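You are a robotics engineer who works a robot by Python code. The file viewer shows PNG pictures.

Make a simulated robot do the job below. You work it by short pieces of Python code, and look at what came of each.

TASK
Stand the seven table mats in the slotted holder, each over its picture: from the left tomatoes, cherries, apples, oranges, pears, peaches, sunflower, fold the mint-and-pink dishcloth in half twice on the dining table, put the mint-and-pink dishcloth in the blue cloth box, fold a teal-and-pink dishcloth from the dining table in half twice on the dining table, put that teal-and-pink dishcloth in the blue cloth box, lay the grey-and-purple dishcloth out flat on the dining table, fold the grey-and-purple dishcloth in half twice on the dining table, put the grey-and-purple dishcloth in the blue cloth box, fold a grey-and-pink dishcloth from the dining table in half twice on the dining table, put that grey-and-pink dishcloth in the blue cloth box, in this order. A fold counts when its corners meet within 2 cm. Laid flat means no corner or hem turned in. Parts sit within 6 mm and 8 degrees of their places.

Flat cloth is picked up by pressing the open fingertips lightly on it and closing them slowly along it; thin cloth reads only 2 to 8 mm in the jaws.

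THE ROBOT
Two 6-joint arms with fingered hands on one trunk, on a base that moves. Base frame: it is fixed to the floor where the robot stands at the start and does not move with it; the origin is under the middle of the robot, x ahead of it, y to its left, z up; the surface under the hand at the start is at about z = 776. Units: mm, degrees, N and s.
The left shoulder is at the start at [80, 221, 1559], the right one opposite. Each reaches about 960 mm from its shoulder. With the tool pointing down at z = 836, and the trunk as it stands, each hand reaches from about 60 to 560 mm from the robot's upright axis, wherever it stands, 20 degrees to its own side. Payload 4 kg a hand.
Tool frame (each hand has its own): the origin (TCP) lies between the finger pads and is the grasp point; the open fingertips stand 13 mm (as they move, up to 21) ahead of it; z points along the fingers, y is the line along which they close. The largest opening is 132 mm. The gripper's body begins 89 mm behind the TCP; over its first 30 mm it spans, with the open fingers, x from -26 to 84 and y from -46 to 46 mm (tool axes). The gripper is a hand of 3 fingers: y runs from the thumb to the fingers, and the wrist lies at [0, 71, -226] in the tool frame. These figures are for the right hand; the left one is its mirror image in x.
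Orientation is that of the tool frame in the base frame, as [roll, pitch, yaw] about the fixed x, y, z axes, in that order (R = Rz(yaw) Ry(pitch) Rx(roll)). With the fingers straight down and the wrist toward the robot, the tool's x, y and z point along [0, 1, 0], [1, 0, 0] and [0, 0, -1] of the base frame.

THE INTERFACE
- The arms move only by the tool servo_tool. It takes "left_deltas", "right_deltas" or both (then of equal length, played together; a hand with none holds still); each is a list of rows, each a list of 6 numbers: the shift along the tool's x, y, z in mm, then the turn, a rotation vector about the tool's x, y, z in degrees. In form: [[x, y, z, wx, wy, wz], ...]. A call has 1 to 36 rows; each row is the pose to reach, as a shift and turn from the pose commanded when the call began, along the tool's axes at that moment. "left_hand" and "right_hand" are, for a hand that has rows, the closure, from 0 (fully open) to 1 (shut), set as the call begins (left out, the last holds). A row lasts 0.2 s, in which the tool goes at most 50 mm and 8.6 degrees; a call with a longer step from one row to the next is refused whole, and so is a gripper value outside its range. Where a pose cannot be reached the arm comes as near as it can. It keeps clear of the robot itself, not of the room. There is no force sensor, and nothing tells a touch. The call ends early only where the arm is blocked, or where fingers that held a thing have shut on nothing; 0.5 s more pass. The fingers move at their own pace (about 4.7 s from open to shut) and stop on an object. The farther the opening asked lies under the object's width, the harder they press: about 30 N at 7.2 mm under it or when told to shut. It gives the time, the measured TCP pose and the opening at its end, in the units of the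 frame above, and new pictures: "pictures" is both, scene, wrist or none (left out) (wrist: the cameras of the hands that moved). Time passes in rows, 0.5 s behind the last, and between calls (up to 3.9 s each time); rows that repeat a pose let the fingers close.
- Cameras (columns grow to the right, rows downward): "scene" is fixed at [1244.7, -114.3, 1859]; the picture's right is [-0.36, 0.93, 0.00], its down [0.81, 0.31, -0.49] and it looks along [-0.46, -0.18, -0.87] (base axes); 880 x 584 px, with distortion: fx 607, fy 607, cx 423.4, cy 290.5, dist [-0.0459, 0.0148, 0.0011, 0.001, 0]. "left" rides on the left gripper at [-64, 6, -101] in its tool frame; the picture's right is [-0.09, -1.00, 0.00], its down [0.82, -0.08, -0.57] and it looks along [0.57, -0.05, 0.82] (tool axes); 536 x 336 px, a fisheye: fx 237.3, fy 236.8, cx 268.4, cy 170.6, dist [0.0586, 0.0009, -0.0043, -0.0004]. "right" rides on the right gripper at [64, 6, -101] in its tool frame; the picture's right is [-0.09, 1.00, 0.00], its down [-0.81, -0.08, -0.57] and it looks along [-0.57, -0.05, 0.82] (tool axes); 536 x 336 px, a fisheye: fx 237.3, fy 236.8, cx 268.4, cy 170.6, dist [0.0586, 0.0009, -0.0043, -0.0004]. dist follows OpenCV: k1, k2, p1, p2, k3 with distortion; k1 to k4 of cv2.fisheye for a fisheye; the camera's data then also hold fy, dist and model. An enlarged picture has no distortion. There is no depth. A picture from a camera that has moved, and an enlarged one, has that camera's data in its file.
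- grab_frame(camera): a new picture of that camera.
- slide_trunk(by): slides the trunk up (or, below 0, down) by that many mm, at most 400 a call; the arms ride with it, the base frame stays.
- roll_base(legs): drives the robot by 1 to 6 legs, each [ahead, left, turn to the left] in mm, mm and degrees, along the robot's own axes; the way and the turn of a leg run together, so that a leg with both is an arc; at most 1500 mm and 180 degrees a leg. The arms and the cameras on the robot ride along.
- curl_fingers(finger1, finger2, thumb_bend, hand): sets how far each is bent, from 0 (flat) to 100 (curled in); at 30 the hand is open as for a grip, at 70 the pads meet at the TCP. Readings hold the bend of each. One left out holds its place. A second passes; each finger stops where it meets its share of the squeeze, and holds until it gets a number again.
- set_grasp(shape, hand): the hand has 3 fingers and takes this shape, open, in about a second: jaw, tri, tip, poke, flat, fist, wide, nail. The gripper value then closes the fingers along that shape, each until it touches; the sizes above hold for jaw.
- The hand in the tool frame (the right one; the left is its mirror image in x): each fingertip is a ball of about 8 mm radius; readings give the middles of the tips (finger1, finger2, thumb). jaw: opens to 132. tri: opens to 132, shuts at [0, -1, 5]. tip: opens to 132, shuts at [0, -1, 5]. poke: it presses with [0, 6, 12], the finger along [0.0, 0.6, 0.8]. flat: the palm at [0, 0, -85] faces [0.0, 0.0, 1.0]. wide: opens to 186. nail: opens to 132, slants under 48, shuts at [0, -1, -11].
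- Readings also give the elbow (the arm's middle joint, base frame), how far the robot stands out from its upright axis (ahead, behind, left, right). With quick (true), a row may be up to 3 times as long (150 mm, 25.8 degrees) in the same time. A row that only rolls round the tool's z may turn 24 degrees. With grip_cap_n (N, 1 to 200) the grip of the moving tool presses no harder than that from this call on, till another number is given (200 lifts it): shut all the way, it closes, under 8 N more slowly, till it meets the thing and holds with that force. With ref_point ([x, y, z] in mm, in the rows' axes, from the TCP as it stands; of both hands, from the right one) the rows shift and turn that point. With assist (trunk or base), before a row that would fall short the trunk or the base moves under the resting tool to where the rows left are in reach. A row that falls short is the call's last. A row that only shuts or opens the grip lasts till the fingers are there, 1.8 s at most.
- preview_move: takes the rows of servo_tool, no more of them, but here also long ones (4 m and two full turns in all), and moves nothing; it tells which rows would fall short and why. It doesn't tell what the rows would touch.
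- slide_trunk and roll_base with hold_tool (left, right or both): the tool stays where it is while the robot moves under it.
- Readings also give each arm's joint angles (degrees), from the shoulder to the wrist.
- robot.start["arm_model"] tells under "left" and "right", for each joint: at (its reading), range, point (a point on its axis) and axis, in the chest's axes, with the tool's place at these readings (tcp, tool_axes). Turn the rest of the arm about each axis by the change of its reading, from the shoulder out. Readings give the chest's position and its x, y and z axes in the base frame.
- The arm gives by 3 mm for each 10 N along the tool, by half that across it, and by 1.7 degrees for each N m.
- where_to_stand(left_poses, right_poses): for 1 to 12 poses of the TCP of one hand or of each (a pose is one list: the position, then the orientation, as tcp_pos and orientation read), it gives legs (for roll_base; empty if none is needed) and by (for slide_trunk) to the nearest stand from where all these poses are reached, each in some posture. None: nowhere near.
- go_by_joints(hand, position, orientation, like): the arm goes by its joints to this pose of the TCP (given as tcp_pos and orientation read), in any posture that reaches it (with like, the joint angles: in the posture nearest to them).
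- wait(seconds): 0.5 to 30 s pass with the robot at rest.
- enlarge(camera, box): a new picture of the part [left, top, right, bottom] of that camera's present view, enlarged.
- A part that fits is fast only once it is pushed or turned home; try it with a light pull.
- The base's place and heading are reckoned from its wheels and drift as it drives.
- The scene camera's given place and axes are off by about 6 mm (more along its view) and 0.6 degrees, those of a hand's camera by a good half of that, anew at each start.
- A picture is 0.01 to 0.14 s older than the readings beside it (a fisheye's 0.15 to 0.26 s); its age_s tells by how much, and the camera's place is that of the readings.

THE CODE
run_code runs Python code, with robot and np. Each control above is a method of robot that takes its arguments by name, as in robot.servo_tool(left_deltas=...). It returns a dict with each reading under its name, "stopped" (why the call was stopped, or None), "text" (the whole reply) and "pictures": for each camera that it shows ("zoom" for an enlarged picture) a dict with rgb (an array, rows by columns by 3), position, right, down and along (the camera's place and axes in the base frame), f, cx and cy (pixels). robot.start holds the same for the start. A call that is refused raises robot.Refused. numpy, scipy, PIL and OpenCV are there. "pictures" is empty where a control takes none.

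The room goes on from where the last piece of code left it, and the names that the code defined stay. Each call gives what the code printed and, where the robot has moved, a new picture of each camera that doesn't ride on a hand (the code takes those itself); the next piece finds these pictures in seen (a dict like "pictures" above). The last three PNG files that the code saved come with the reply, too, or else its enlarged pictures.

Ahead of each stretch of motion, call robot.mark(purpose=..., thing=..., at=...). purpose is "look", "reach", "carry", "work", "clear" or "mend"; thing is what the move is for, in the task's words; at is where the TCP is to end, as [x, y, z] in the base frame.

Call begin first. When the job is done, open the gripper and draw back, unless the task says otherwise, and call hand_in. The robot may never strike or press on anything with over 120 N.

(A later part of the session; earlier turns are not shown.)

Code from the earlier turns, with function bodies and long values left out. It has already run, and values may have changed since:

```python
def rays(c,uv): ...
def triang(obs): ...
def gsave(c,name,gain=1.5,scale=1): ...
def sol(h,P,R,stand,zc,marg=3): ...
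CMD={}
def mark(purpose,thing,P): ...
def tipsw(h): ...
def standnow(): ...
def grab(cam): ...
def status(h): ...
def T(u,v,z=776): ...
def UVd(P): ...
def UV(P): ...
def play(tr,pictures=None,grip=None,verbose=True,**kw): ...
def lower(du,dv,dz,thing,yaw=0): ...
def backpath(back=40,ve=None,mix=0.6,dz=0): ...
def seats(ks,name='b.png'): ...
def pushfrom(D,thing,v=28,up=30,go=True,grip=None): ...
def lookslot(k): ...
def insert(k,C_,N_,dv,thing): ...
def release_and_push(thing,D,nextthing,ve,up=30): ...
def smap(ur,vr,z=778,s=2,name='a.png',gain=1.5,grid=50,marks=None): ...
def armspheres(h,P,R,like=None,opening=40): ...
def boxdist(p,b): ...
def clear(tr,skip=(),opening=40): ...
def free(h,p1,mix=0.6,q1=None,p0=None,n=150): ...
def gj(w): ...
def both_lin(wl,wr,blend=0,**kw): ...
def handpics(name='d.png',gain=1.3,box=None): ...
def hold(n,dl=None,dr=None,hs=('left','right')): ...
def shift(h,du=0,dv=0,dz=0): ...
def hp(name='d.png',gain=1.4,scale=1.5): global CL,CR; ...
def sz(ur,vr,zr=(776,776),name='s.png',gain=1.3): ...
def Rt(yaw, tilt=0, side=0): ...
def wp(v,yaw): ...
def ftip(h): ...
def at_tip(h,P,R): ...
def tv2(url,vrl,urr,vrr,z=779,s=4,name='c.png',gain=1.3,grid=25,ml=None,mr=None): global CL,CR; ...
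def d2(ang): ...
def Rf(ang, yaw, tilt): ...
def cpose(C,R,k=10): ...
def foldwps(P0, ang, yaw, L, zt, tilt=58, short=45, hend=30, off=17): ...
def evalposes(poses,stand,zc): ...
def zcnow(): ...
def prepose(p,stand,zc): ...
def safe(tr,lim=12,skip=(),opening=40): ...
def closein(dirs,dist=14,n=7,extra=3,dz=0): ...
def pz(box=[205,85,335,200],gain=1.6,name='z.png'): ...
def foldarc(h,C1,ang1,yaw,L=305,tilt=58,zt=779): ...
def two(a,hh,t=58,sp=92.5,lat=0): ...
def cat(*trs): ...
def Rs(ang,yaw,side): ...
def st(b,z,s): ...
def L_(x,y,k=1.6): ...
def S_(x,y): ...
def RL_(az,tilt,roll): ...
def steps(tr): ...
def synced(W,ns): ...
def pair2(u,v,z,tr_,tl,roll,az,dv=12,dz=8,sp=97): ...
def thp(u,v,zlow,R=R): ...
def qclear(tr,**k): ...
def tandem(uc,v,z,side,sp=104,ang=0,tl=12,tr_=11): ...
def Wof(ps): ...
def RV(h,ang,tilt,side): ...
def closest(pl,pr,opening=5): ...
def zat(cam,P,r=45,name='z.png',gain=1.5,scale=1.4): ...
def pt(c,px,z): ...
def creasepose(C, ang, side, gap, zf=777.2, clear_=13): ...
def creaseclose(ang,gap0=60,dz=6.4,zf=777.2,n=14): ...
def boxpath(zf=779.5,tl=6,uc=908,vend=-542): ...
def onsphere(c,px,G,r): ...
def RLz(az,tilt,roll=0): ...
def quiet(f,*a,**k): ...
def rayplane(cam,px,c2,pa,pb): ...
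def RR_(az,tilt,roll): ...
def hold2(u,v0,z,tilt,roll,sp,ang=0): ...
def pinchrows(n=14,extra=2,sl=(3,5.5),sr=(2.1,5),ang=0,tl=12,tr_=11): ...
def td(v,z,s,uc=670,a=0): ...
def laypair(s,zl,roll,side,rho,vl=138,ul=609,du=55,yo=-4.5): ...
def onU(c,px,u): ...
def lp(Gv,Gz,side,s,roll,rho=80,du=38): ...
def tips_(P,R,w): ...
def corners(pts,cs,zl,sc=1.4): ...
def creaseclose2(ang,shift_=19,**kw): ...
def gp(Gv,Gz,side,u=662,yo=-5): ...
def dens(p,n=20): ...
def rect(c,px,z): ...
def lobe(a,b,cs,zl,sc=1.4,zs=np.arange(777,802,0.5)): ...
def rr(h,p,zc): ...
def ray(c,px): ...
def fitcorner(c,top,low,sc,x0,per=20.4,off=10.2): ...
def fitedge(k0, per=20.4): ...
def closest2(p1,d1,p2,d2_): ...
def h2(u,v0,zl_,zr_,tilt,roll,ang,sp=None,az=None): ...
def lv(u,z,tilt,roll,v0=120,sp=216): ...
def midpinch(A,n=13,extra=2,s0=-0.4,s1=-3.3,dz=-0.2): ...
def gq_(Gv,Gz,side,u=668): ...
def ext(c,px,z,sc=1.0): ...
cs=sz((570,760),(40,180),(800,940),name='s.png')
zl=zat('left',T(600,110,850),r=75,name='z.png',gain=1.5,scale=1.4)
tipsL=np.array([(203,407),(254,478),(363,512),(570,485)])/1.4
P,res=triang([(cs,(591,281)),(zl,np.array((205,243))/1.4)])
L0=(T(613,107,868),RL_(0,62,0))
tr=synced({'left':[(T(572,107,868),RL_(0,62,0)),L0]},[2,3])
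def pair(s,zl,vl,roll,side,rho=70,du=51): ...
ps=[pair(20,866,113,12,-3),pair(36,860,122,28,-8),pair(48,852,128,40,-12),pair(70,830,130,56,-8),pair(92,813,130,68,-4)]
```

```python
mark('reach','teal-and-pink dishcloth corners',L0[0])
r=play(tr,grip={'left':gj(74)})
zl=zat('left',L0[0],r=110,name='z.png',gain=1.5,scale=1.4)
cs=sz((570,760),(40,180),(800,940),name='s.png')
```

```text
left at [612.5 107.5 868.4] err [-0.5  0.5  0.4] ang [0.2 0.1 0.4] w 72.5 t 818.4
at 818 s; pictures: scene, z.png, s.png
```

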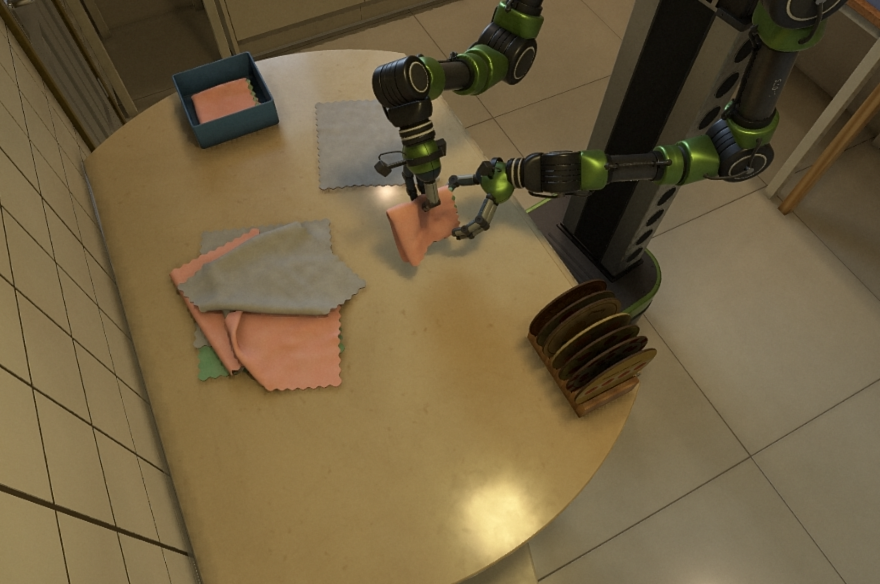

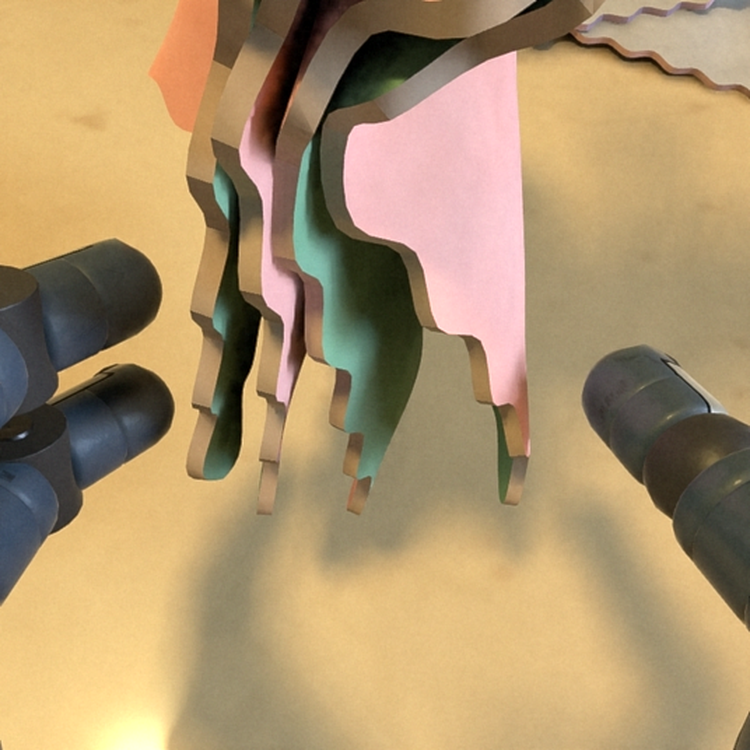

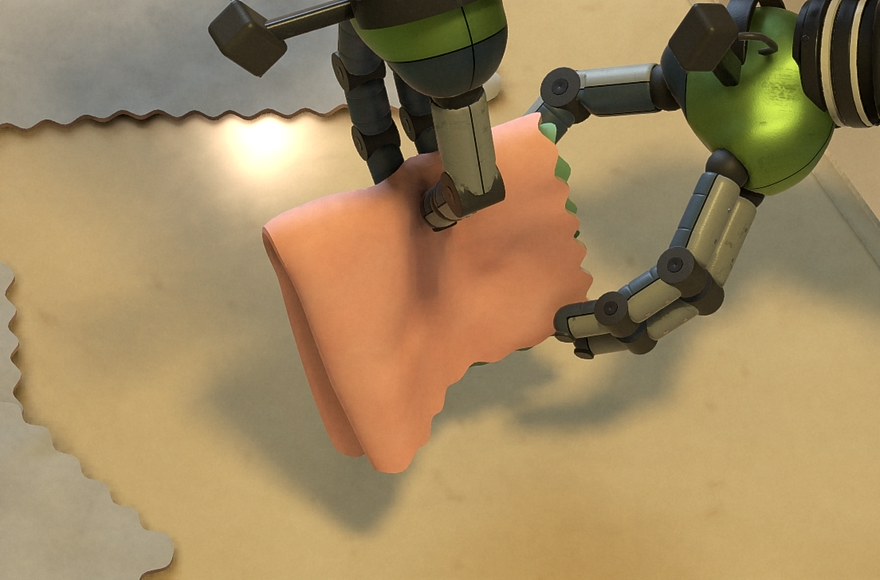

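```python
old=[((595,133,855),(605,135,844)),((595,126,841),(605,127,829)),((595,109,835),(605,108,822)),((595,80,845),(605,76,834))]
new=np.array([(208,479),(264,514),(355,514),(511,504)])/1.4
for (a,b),p in zip(old,new):
    a=np.array(a,float); b=np.array(b,float); d=(b-a)/np.linalg.norm(b-a)
    o=UV(zl['position']); dd=UVd(rays(zl,p)[0])
    print(closest2(a,d,o,dd))
```

```text
(array([602.5, 135.8, 847.1]), np.float64(2.777431839265308))
(array([601. , 127.1, 833.9]), np.float64(1.0696629632966919))
(array([607.6, 108.3, 818.8]), np.float64(1.1588916909568476))
(array([607.9,  75.2, 830.8]), np.float64(0.6679789004073728))
at 818 s; pictures: none, as the robot has not moved
```

```python
ps=[pair(22,866,113,14,-2),pair(42,858,122,33,-5),pair(63,843,128,52,-6)]
tr=synced(Wof(ps),[4,4,4]); print(safe(tr,opening=50))
mark('work','teal-and-pink dishcloth',ps[-1][0][0])
r=play(tr,grip={'left':gj(14)},grip_cap_n=12)
zl=zat('left',ps[-1][0][0],r=75,name='z.png',gain=1.5,scale=1.4)
cs=sz((570,760),(20,190),(790,880),name='s.png')
```

```text
clear: {'table left': 39, 'arms': 39}
True
STOPPED: stopped in row 9 (left hand): the held thing left the tool; the commanded pose is now the measured one
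left at [612.9 124.1 855.2] err [0. 0. 0.] ang [0. 0. 0.] w 13.7 t 820.6
right at [667.8  67.9 906.1] err [0. 0. 0.] ang [0. 0. 0.] w 4.1 t 820.6
at 821 s; pictures: scene, z.png, s.png
```

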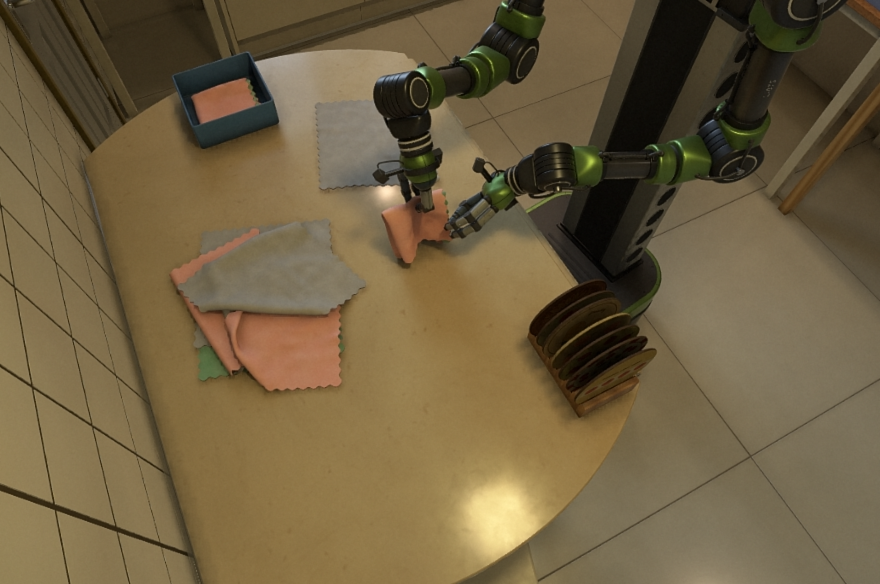

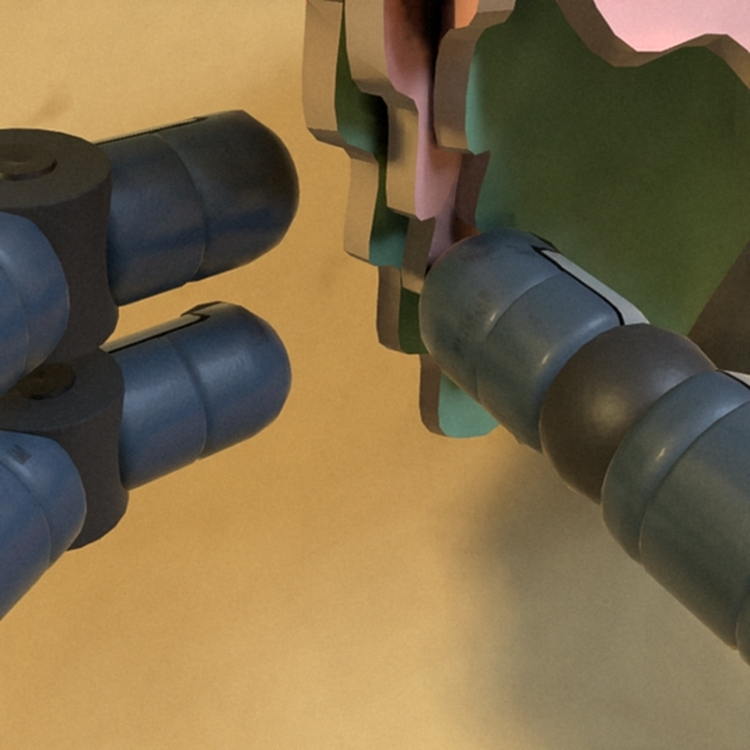

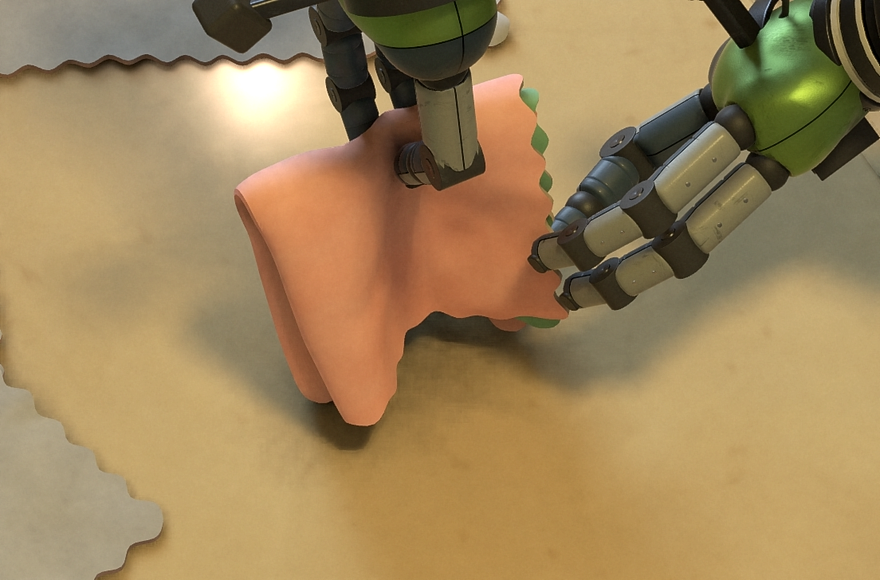

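```python
c=grab('left'); gsave(c,'d.png',1.4,2); status('left'); print(UV(tipsw('left')).round(1))
zl=zat('left',T(620,100,850),r=130,name='z.png',gain=1.7,scale=1.5)
```

```text
left tips [[-11.9, 13.9, 5.1], [11.5, 14.4, 5.1], [-0.5, -15.5, 4.5]] low z [860.7 844.6 836. ] bend [66.0, 66.0, 66.0]
[[625.8 127.7 868.7]
 [617.3 142.5 852.6]
 [612.7 111.5 845. ]]
at 821 s; pictures: d.png, z.png
```

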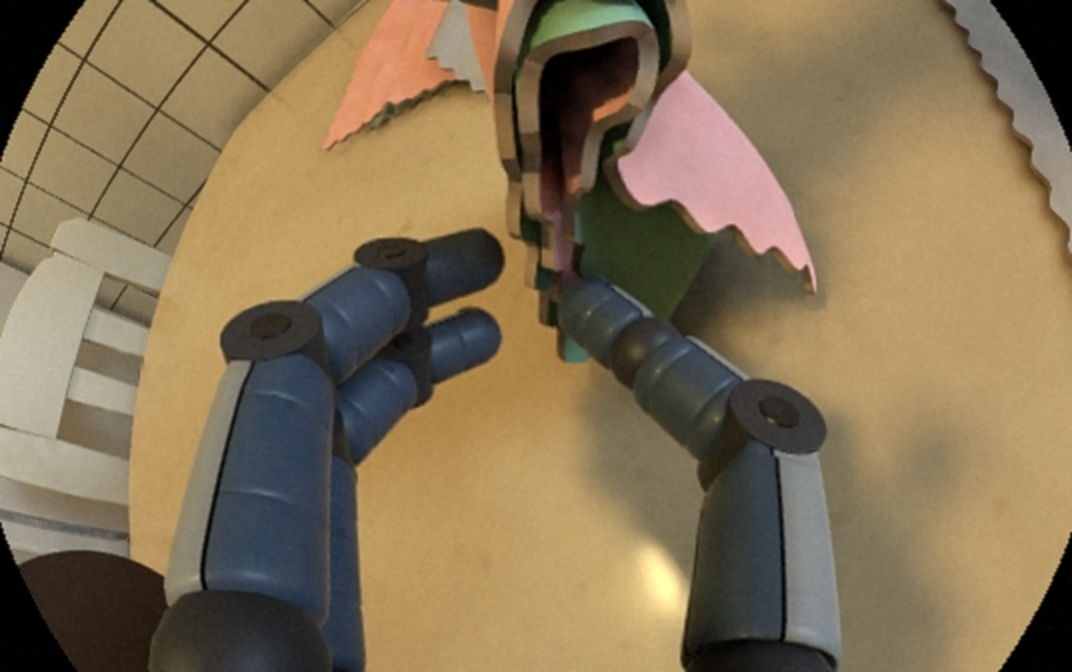

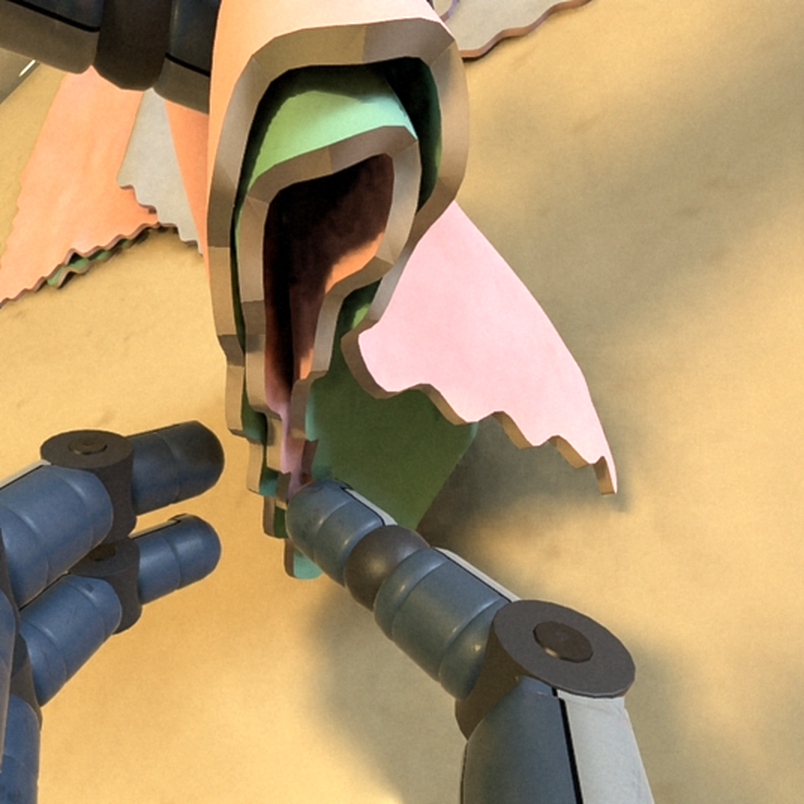

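```python
Wl=[(T(585,120,858),RL_(0,62,28)),(T(572,98,858),RL_(0,62,10)),(T(574,78,858),RL_(0,62,0))]
Wr=[gp(72,908,-3,668),gp(72,920,0,668),gp(72,926,1,668)]
tr=synced({'left':Wl,'right':Wr},[3,3,3]); print(safe(tr,opening=74))
mark('mend','teal-and-pink dishcloth corners',Wl[-1][0])
r=play(tr,grip={'left':gj(78)})
```

```text
clear: {'table left': 56, 'arms': 43}
True
left at [574.3  78.1 857.8] err [ 0.3  0.1 -0.2] ang [0.1 0.1 0.3] w 79.0 t 823.6
right at [668.   66.6 930.4] err [ 0.  -0.3 -0.5] ang [-0.3 -0.  -0.2] w 4.1 t 823.6
at 824 s; pictures: scene
```

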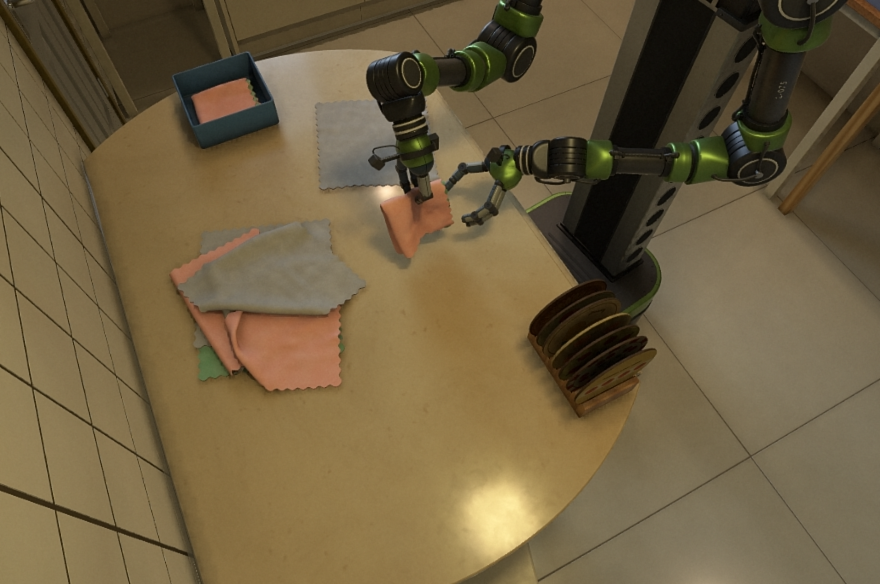

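```python
zl=zat('left',T(610,80,850),r=100,name='z.png',gain=1.5,scale=1.4)
cs=sz((570,760),(10,160),(800,930),name='s.png'); print(UV(tipsw('left')).round(1))
```

```text
[[585.2 125.1 866.7]
 [573.1 125.1 845. ]
 [578.6  30.8 854.5]]
at 824 s; pictures: z.png, s.png
```

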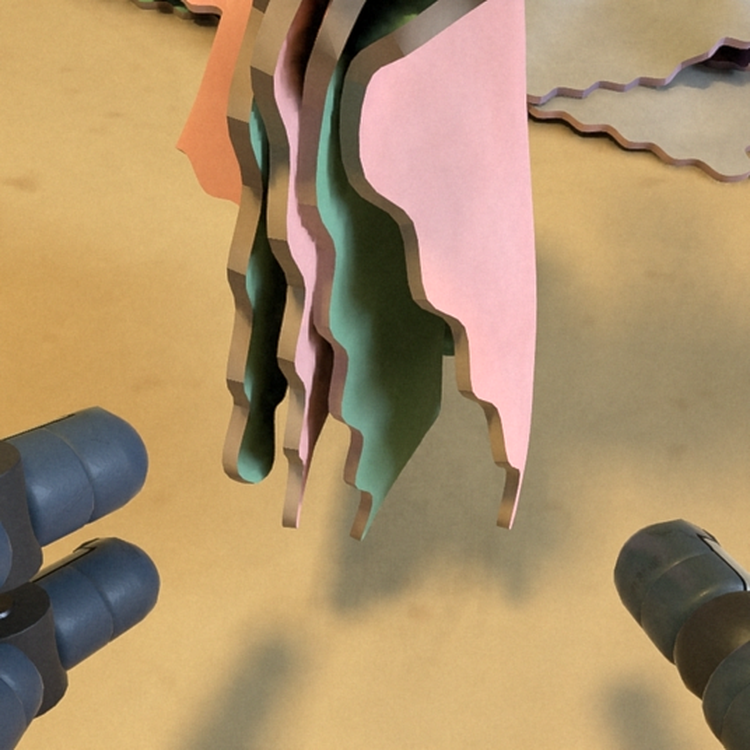

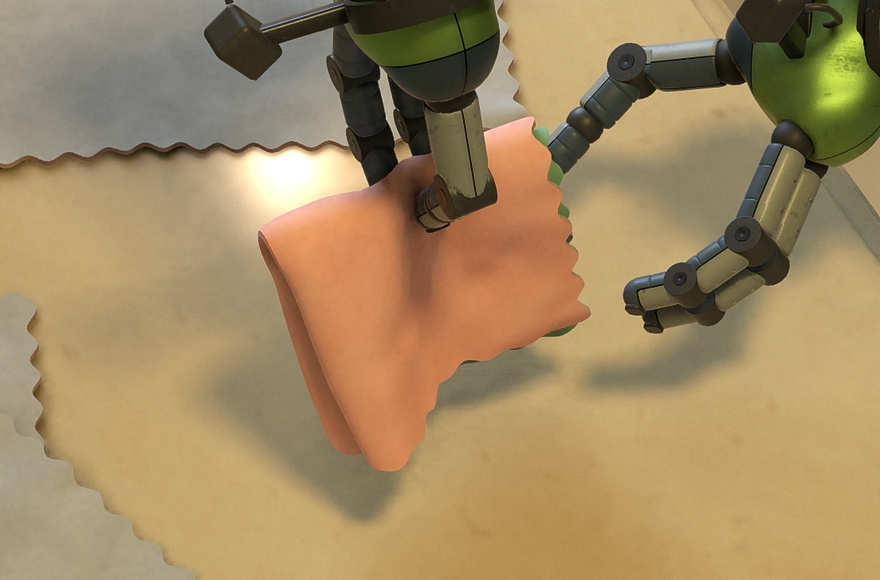

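```python
def pair(s,zl,vl,roll,side,rho=70,du=38):
    return laypair(s,zl,roll,side,rho,vl=vl,ul=626,du=du,yo=-5)
L0=(T(626,77,858),RL_(0,62,0))
print(closest(L0,CMD['right'],78))
tr=synced({'left':[L0]},[4])
mark('reach','teal-and-pink dishcloth corners',L0[0])
r=play(tr)
ps=[pair(8,858,82,0,1),pair(16,859,91,4,0),pair(22,859,98,10,-1)]
tr=synced(Wof(ps),[4,3,3]); print(safe(tr,opening=50))
r=play(tr,grip={'left':gj(14)},grip_cap_n=12)
zl=zat('left',ps[-1][0][0],r=110,name='z.png',gain=1.5,scale=1.4)
cs=sz((570,760),(10,160),(800,930),name='s.png'); print(UV(tipsw('left')).round(1))
```

```text
(64, 17, 16, 130, 130)
left at [625.9  76.9 858.1] err [-0.1 -0.1  0.1] ang [0.2 0.1 0.3] w 79.0 t 825.0
clear: {'arms': 56}
True
left at [625.9  98.2 858.9] err [-0.1  0.2 -0.1] ang [-0.1 -0.1  0.1] w 6.7 t 828.8
right at [667.5  66.5 927.1] err [-0.5 -0.3  0.1] ang [ 0.3  0.2 -0.2] w 4.1 t 828.8
[[637.4 108.2 868.9]
 [626.2 112.3 848.1]
 [628.8  85.5 855.4]]
at 829 s; pictures: scene, z.png, s.png
```

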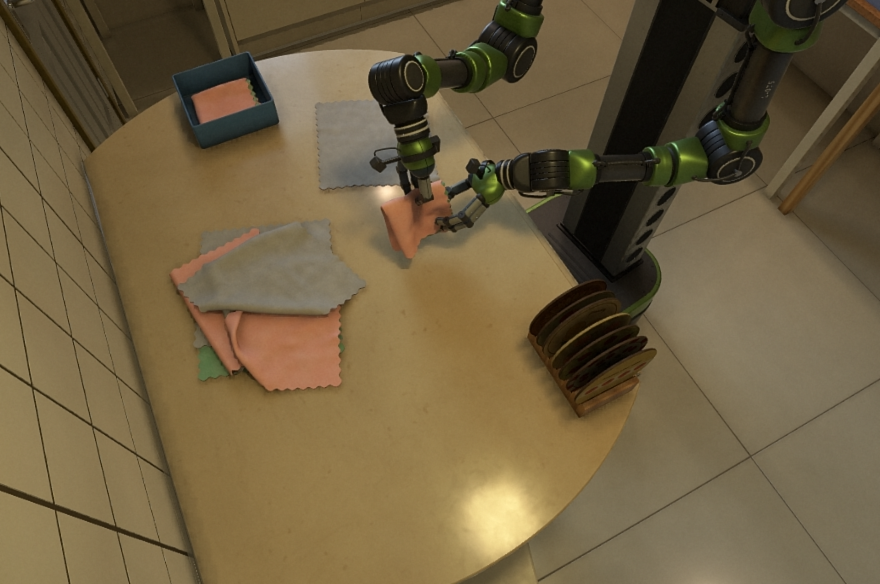

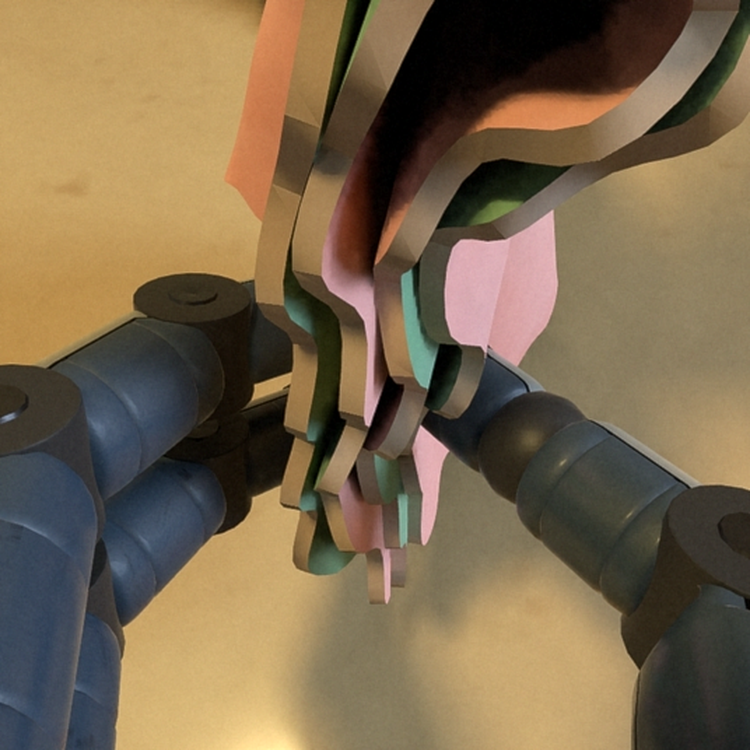

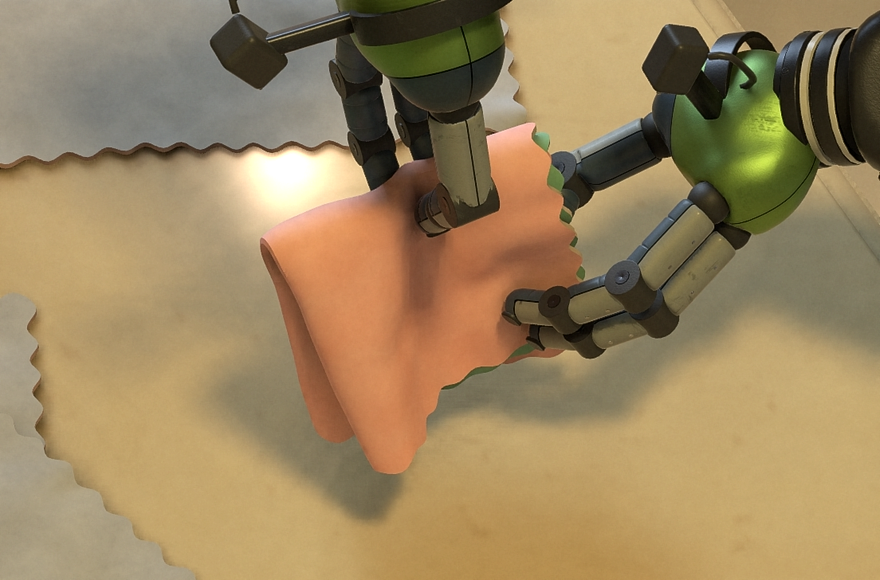

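```python
ps=[pair(26,859,101,16,-1),pair(45,853,113,38,-4),pair(66,841,122,57,-6)]
tr=synced(Wof(ps),[3,3,4]); print(safe(tr,opening=20))
mark('work','teal-and-pink dishcloth',ps[-1][0][0])
r=play(tr,grip={'left':gj(16)},grip_cap_n=12)
zl=zat('left',ps[-1][0][0],r=110,name='z.png',gain=1.5,scale=1.4)
cs=sz((570,760),(10,170),(790,880),name='s.png'); print(UV(tipsw('left')).round(1))
```

```text
clear: {'table left': 41, 'arms': 37}
True
left at [625.9 122.1 840.7] err [-0.1  0.1 -0.3] ang [-0.1  0.  -0.1] w 14.4 t 831.7
right at [668.5  53.8 873.1] err [0.5 0.2 0.1] ang [ 0.   0.1 -0.1] w 3.8 t 831.7
[[638.6 121.4 856.2]
 [633.9 141.  844.9]
 [623.6 112.8 825.7]]
at 832 s; pictures: scene, z.png, s.png
```

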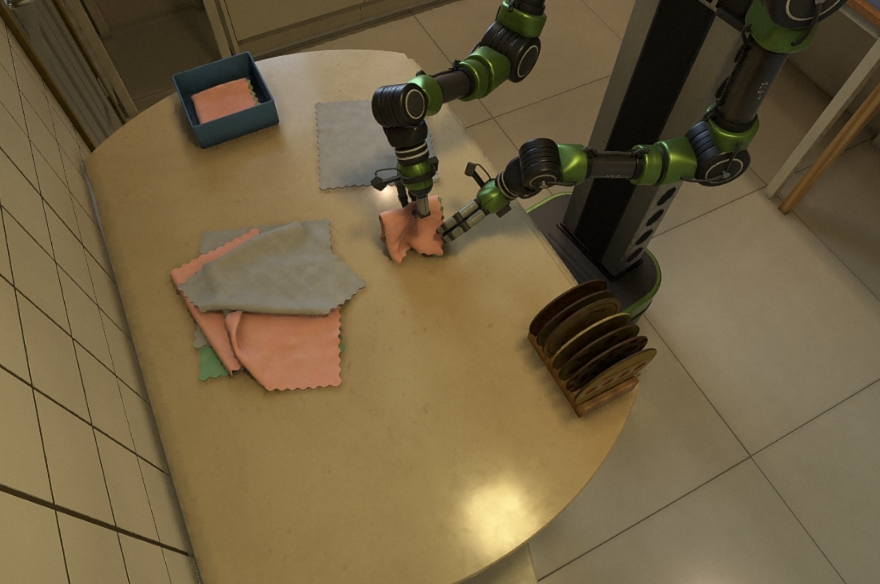

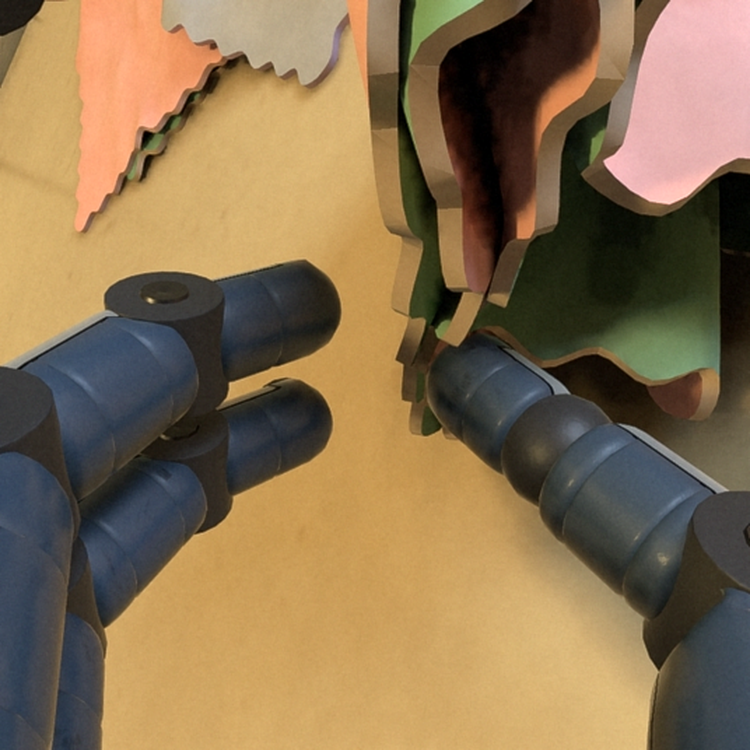

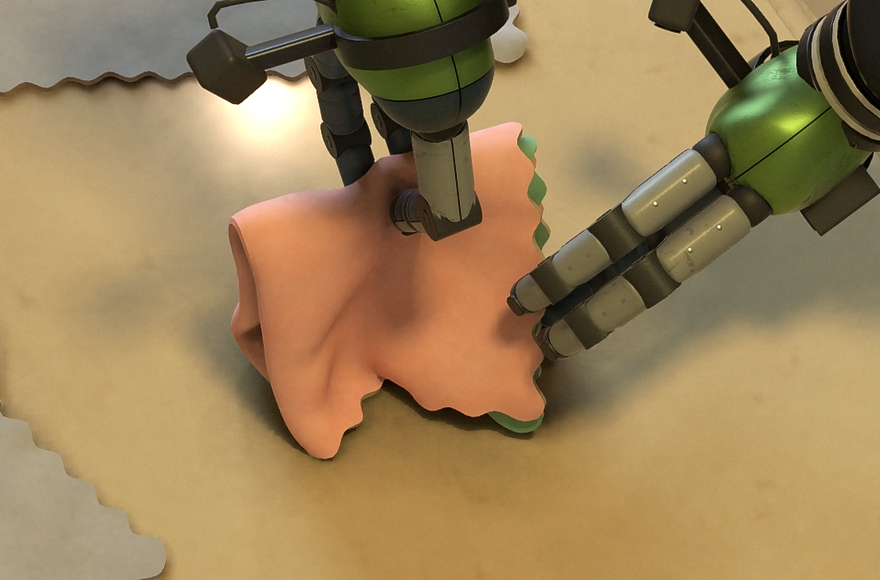

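```python
hp(); zl=zat('left',T(620,70,810),r=130,name='z.png',gain=1.8,scale=1.5)
```

```text
at 832 s; pictures: d.png, z.png
```

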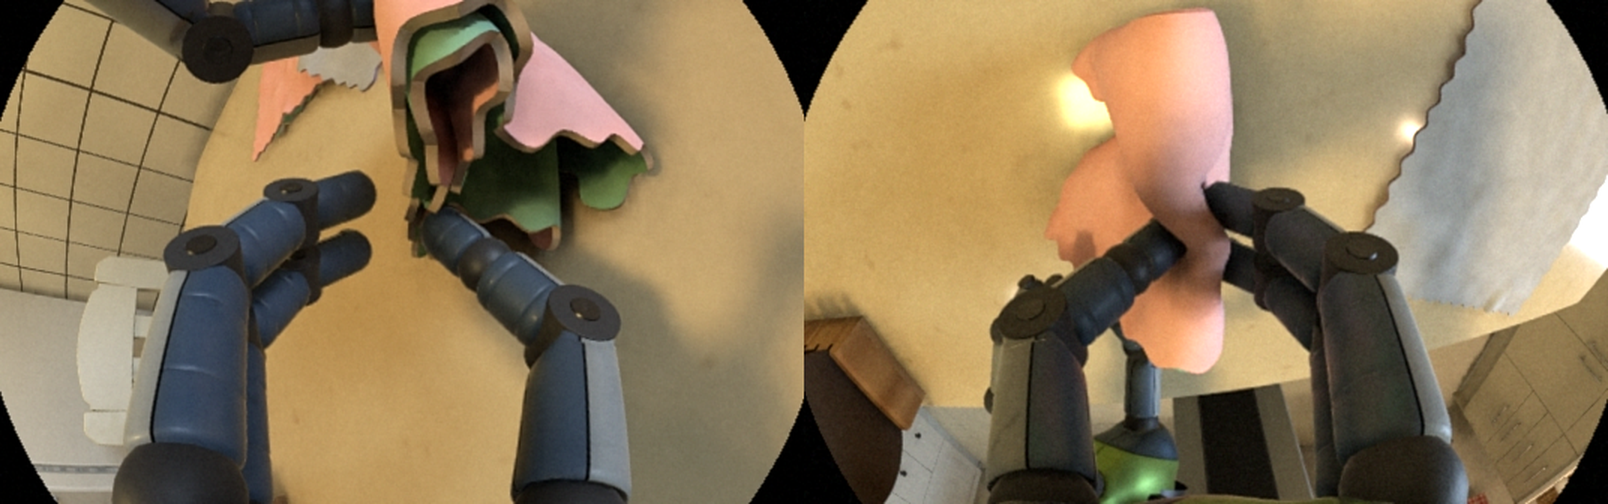

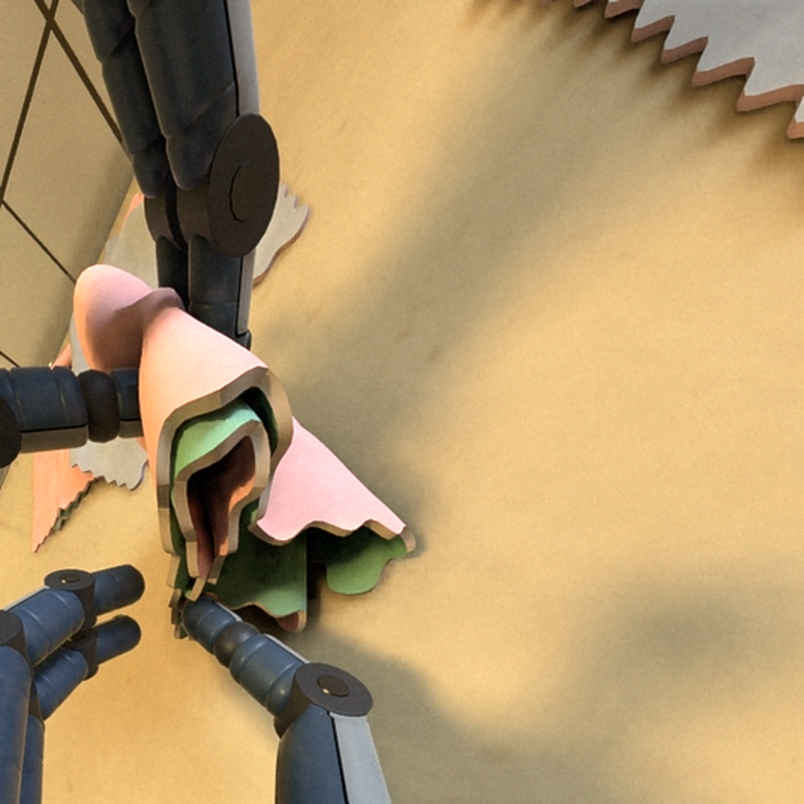

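```python
Wl=[(T(596,122,848),RL_(0,62,45)),(T(574,102,856),RL_(0,62,18)),(T(574,78,858),RL_(0,62,0))]
Wr=[gp(64,890,-3,668),gp(70,918,0,668),gp(72,928,1,668)]
tr=synced({'left':Wl,'right':Wr},[3,4,3]); print(safe(tr,opening=74))
mark('mend','teal-and-pink dishcloth corners',Wl[-1][0])
r=play(tr,grip={'left':gj(78)})
```

```text
clear: {'table left': 31, 'arms': 25}
True
left at [573.8  77.9 858. ] err [-0.2 -0.1  0. ] ang [0.2 0.2 0.2] w 77.8 t 834.5
right at [667.8  66.7 932.8] err [-0.2 -0.2 -0.1] ang [-0.1 -0.2 -0.2] w 3.8 t 834.5
at 834 s; pictures: scene
```

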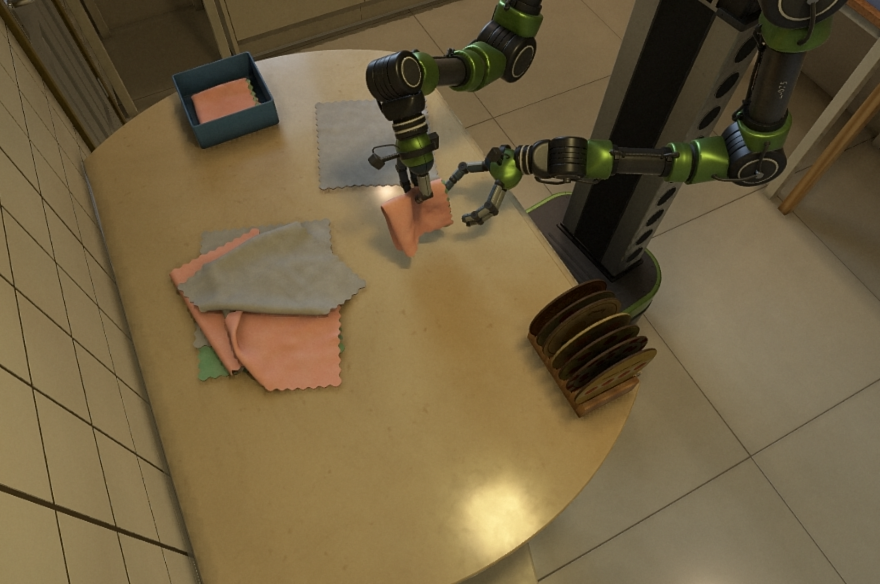

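```python
zl=zat('left',T(610,80,850),r=100,name='z.png',gain=1.5,scale=1.4); zlA=zl
cs=sz((570,760),(10,160),(800,930),name='s.png')
zr=grab('right'); gsave(zr,'d.png',1.3,2)
```

```text
at 836 s; pictures: z.png, s.png, d.png
```

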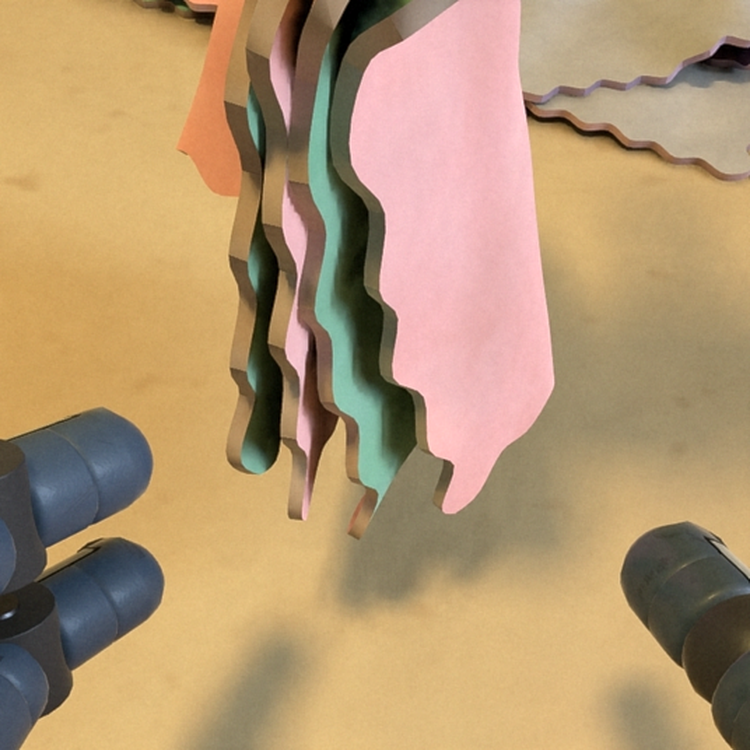

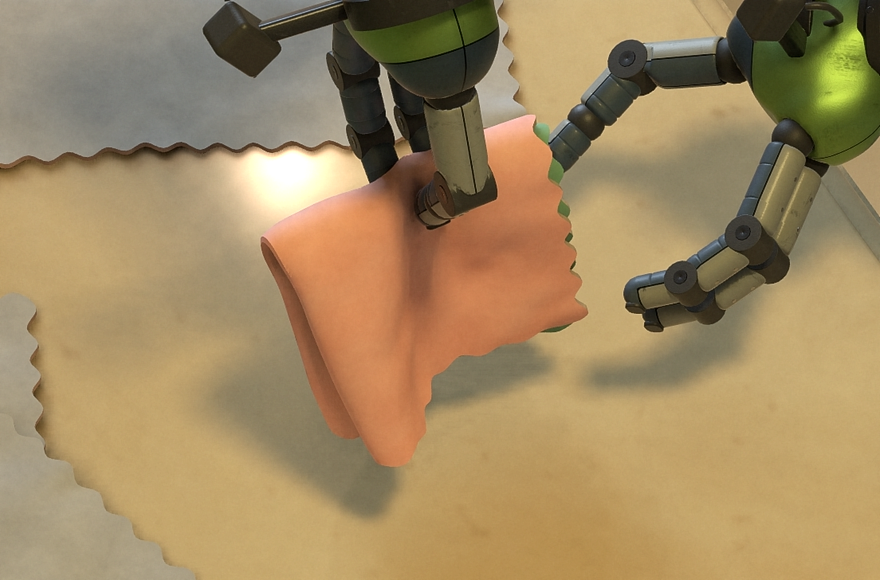

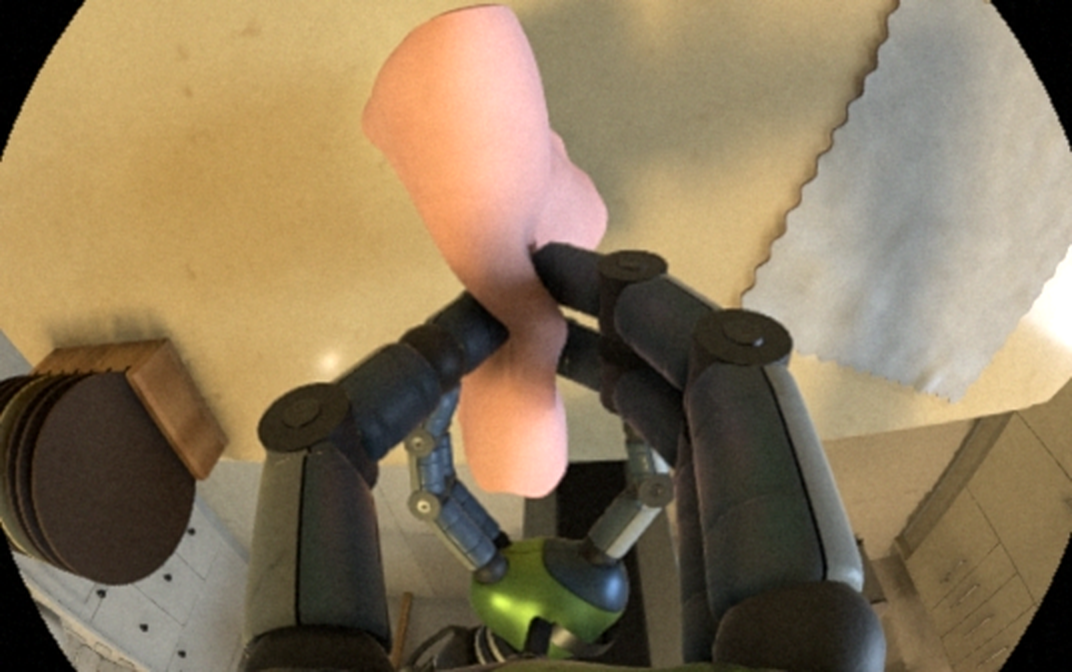

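```python
L0=(T(627,82,860),RL_(0,62,0))
tr=synced({'left':[L0]},[4])
mark('reach','teal-and-pink dishcloth corners',L0[0])
r=play(tr,grip={'left':gj(70)})
zlB=zat('left',T(606,82,835),r=75,name='z.png',gain=1.6,scale=1.4)
def pair(s,zl,vl,roll,side,rho=70,du=37):
    return laypair(s,zl,roll,side,rho,vl=vl,ul=627,du=du,yo=-5)
```

```text
left at [627.3  81.6 860. ] err [ 0.3 -0.4  0. ] ang [0.2 0.2 0.3] w 69.8 t 836.8
at 837 s; pictures: scene, z.png
```

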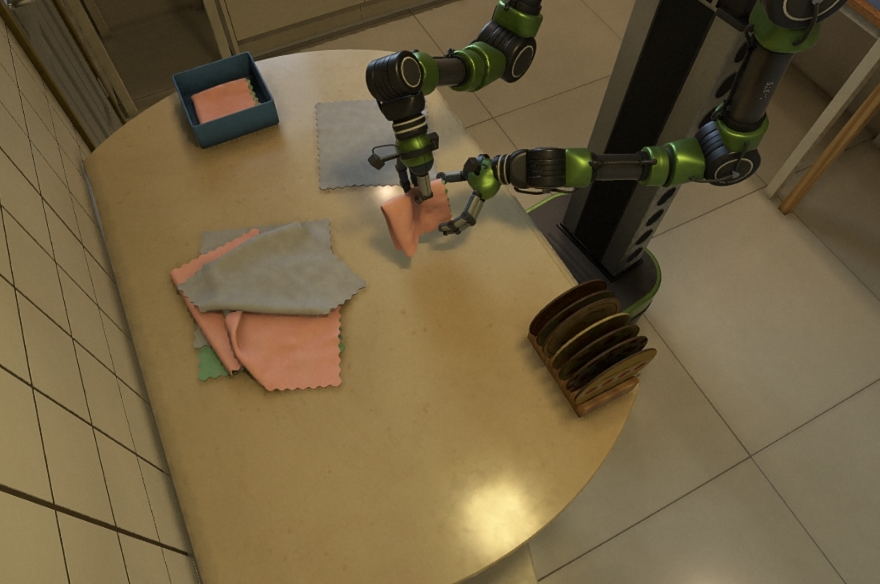

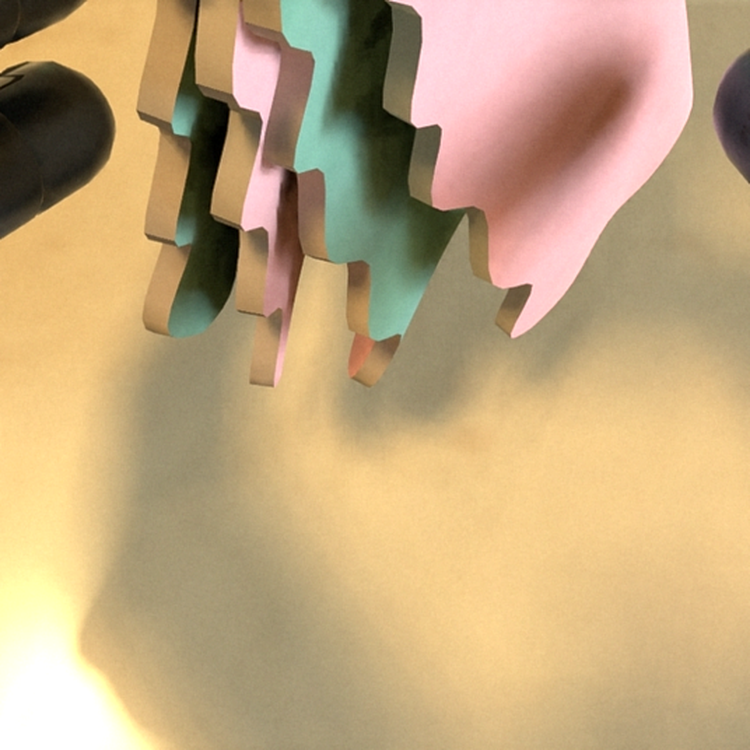

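```python
A2=[(238,372),(288,438),(353,479),(424,450)]; B2=[(160,237),(251,312),(360,333),(483,282)]
A3=[(238,258),(277,346),(327,408),(386,382)]; B3=[(154,117),(226,220),(315,257),(421,203)]
for A_,B_ in ((A2,B2),(A3,B3)):
    for a,b in zip(A_,B_):
        P,res=triang([(zlA,np.array(a)/1.4),(zlB,np.array(b)/1.4)]); print(UV(P).round(1),np.round(res,1))
    print()
```

```text
[608.5 106.  862.1] [0.2 0.2]
[605.7  97.7 848.8] [0.2 0.2]
[609.   85.4 832.9] [0. 0.]
[615.5  70.6 836.4] [0.2 0.2]

[610.4 103.7 883.9] [0.2 0.2]
[607.6  98.6 869.9] [0.1 0.1]
[611.7  90.9 851.2] [0. 0.]
[618.6  79.8 852.3] [0.2 0.2]
at 837 s; pictures: none, as the robot has not moved
```

```python
for sd in (-20,-35,-50,-60,-70):
    p=gp(72,930,sd,668)
    q=sol('right',*p,standnow(),zcnow())
    print(sd,None if q is None else np.round(q,0),closest(CMD['left'],p,70) if q is not None else '')
```

```text
-20 [ -22.   25.   93.   18. -106.  126.] (51, 16, 17, 97, 97)
-35 [ -28.   29.   84.    5. -110.  127.] (42, 16, 17, 72, 72)
-50 [ -32.   34.   71.   -8. -111.  127.] (37, 16, 17, 52, 52)
-60 [ -35.   38.   60.  -16. -111.  128.] (35, 16, 13, 44, 44)
-70 [ -37.   43.   47.  -22. -109.  130.] (28, 16, 13, 42, 42)
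at 837 s; pictures: none, as the robot has not moved
```

```python
Wr=[gp(76,928,-24,668),gp(81,927,-48,668)]
tr=synced({'right':Wr},[4,4]); print(safe(tr,opening=70))
mark('work','teal-and-pink dishcloth',Wr[-1][0])
r=play(tr)
```

```text
clear: {'arms': 33}
True
right at [668.   80.9 933.7] err [-0.  -0.5 -0.4] ang [ 0.3  0.  -0. ] w 3.6 t 840.0
at 840 s; pictures: scene
```

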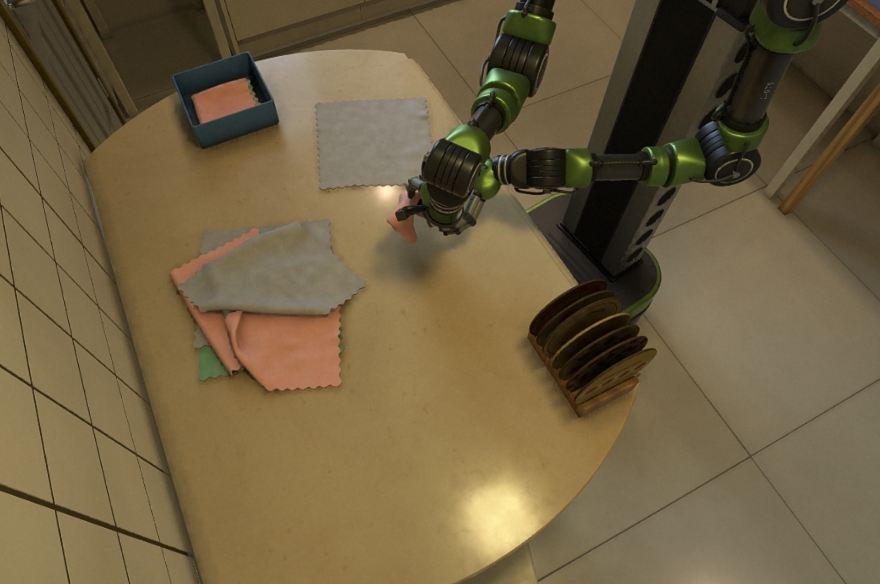

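```python
zlC=zat('left',T(606,82,835),r=75,name='z.png',gain=1.6,scale=1.4)
hp()
cs=sz((570,760),(10,160),(800,930),name='s.png')
```

```text
at 840 s; pictures: z.png, d.png, s.png
```

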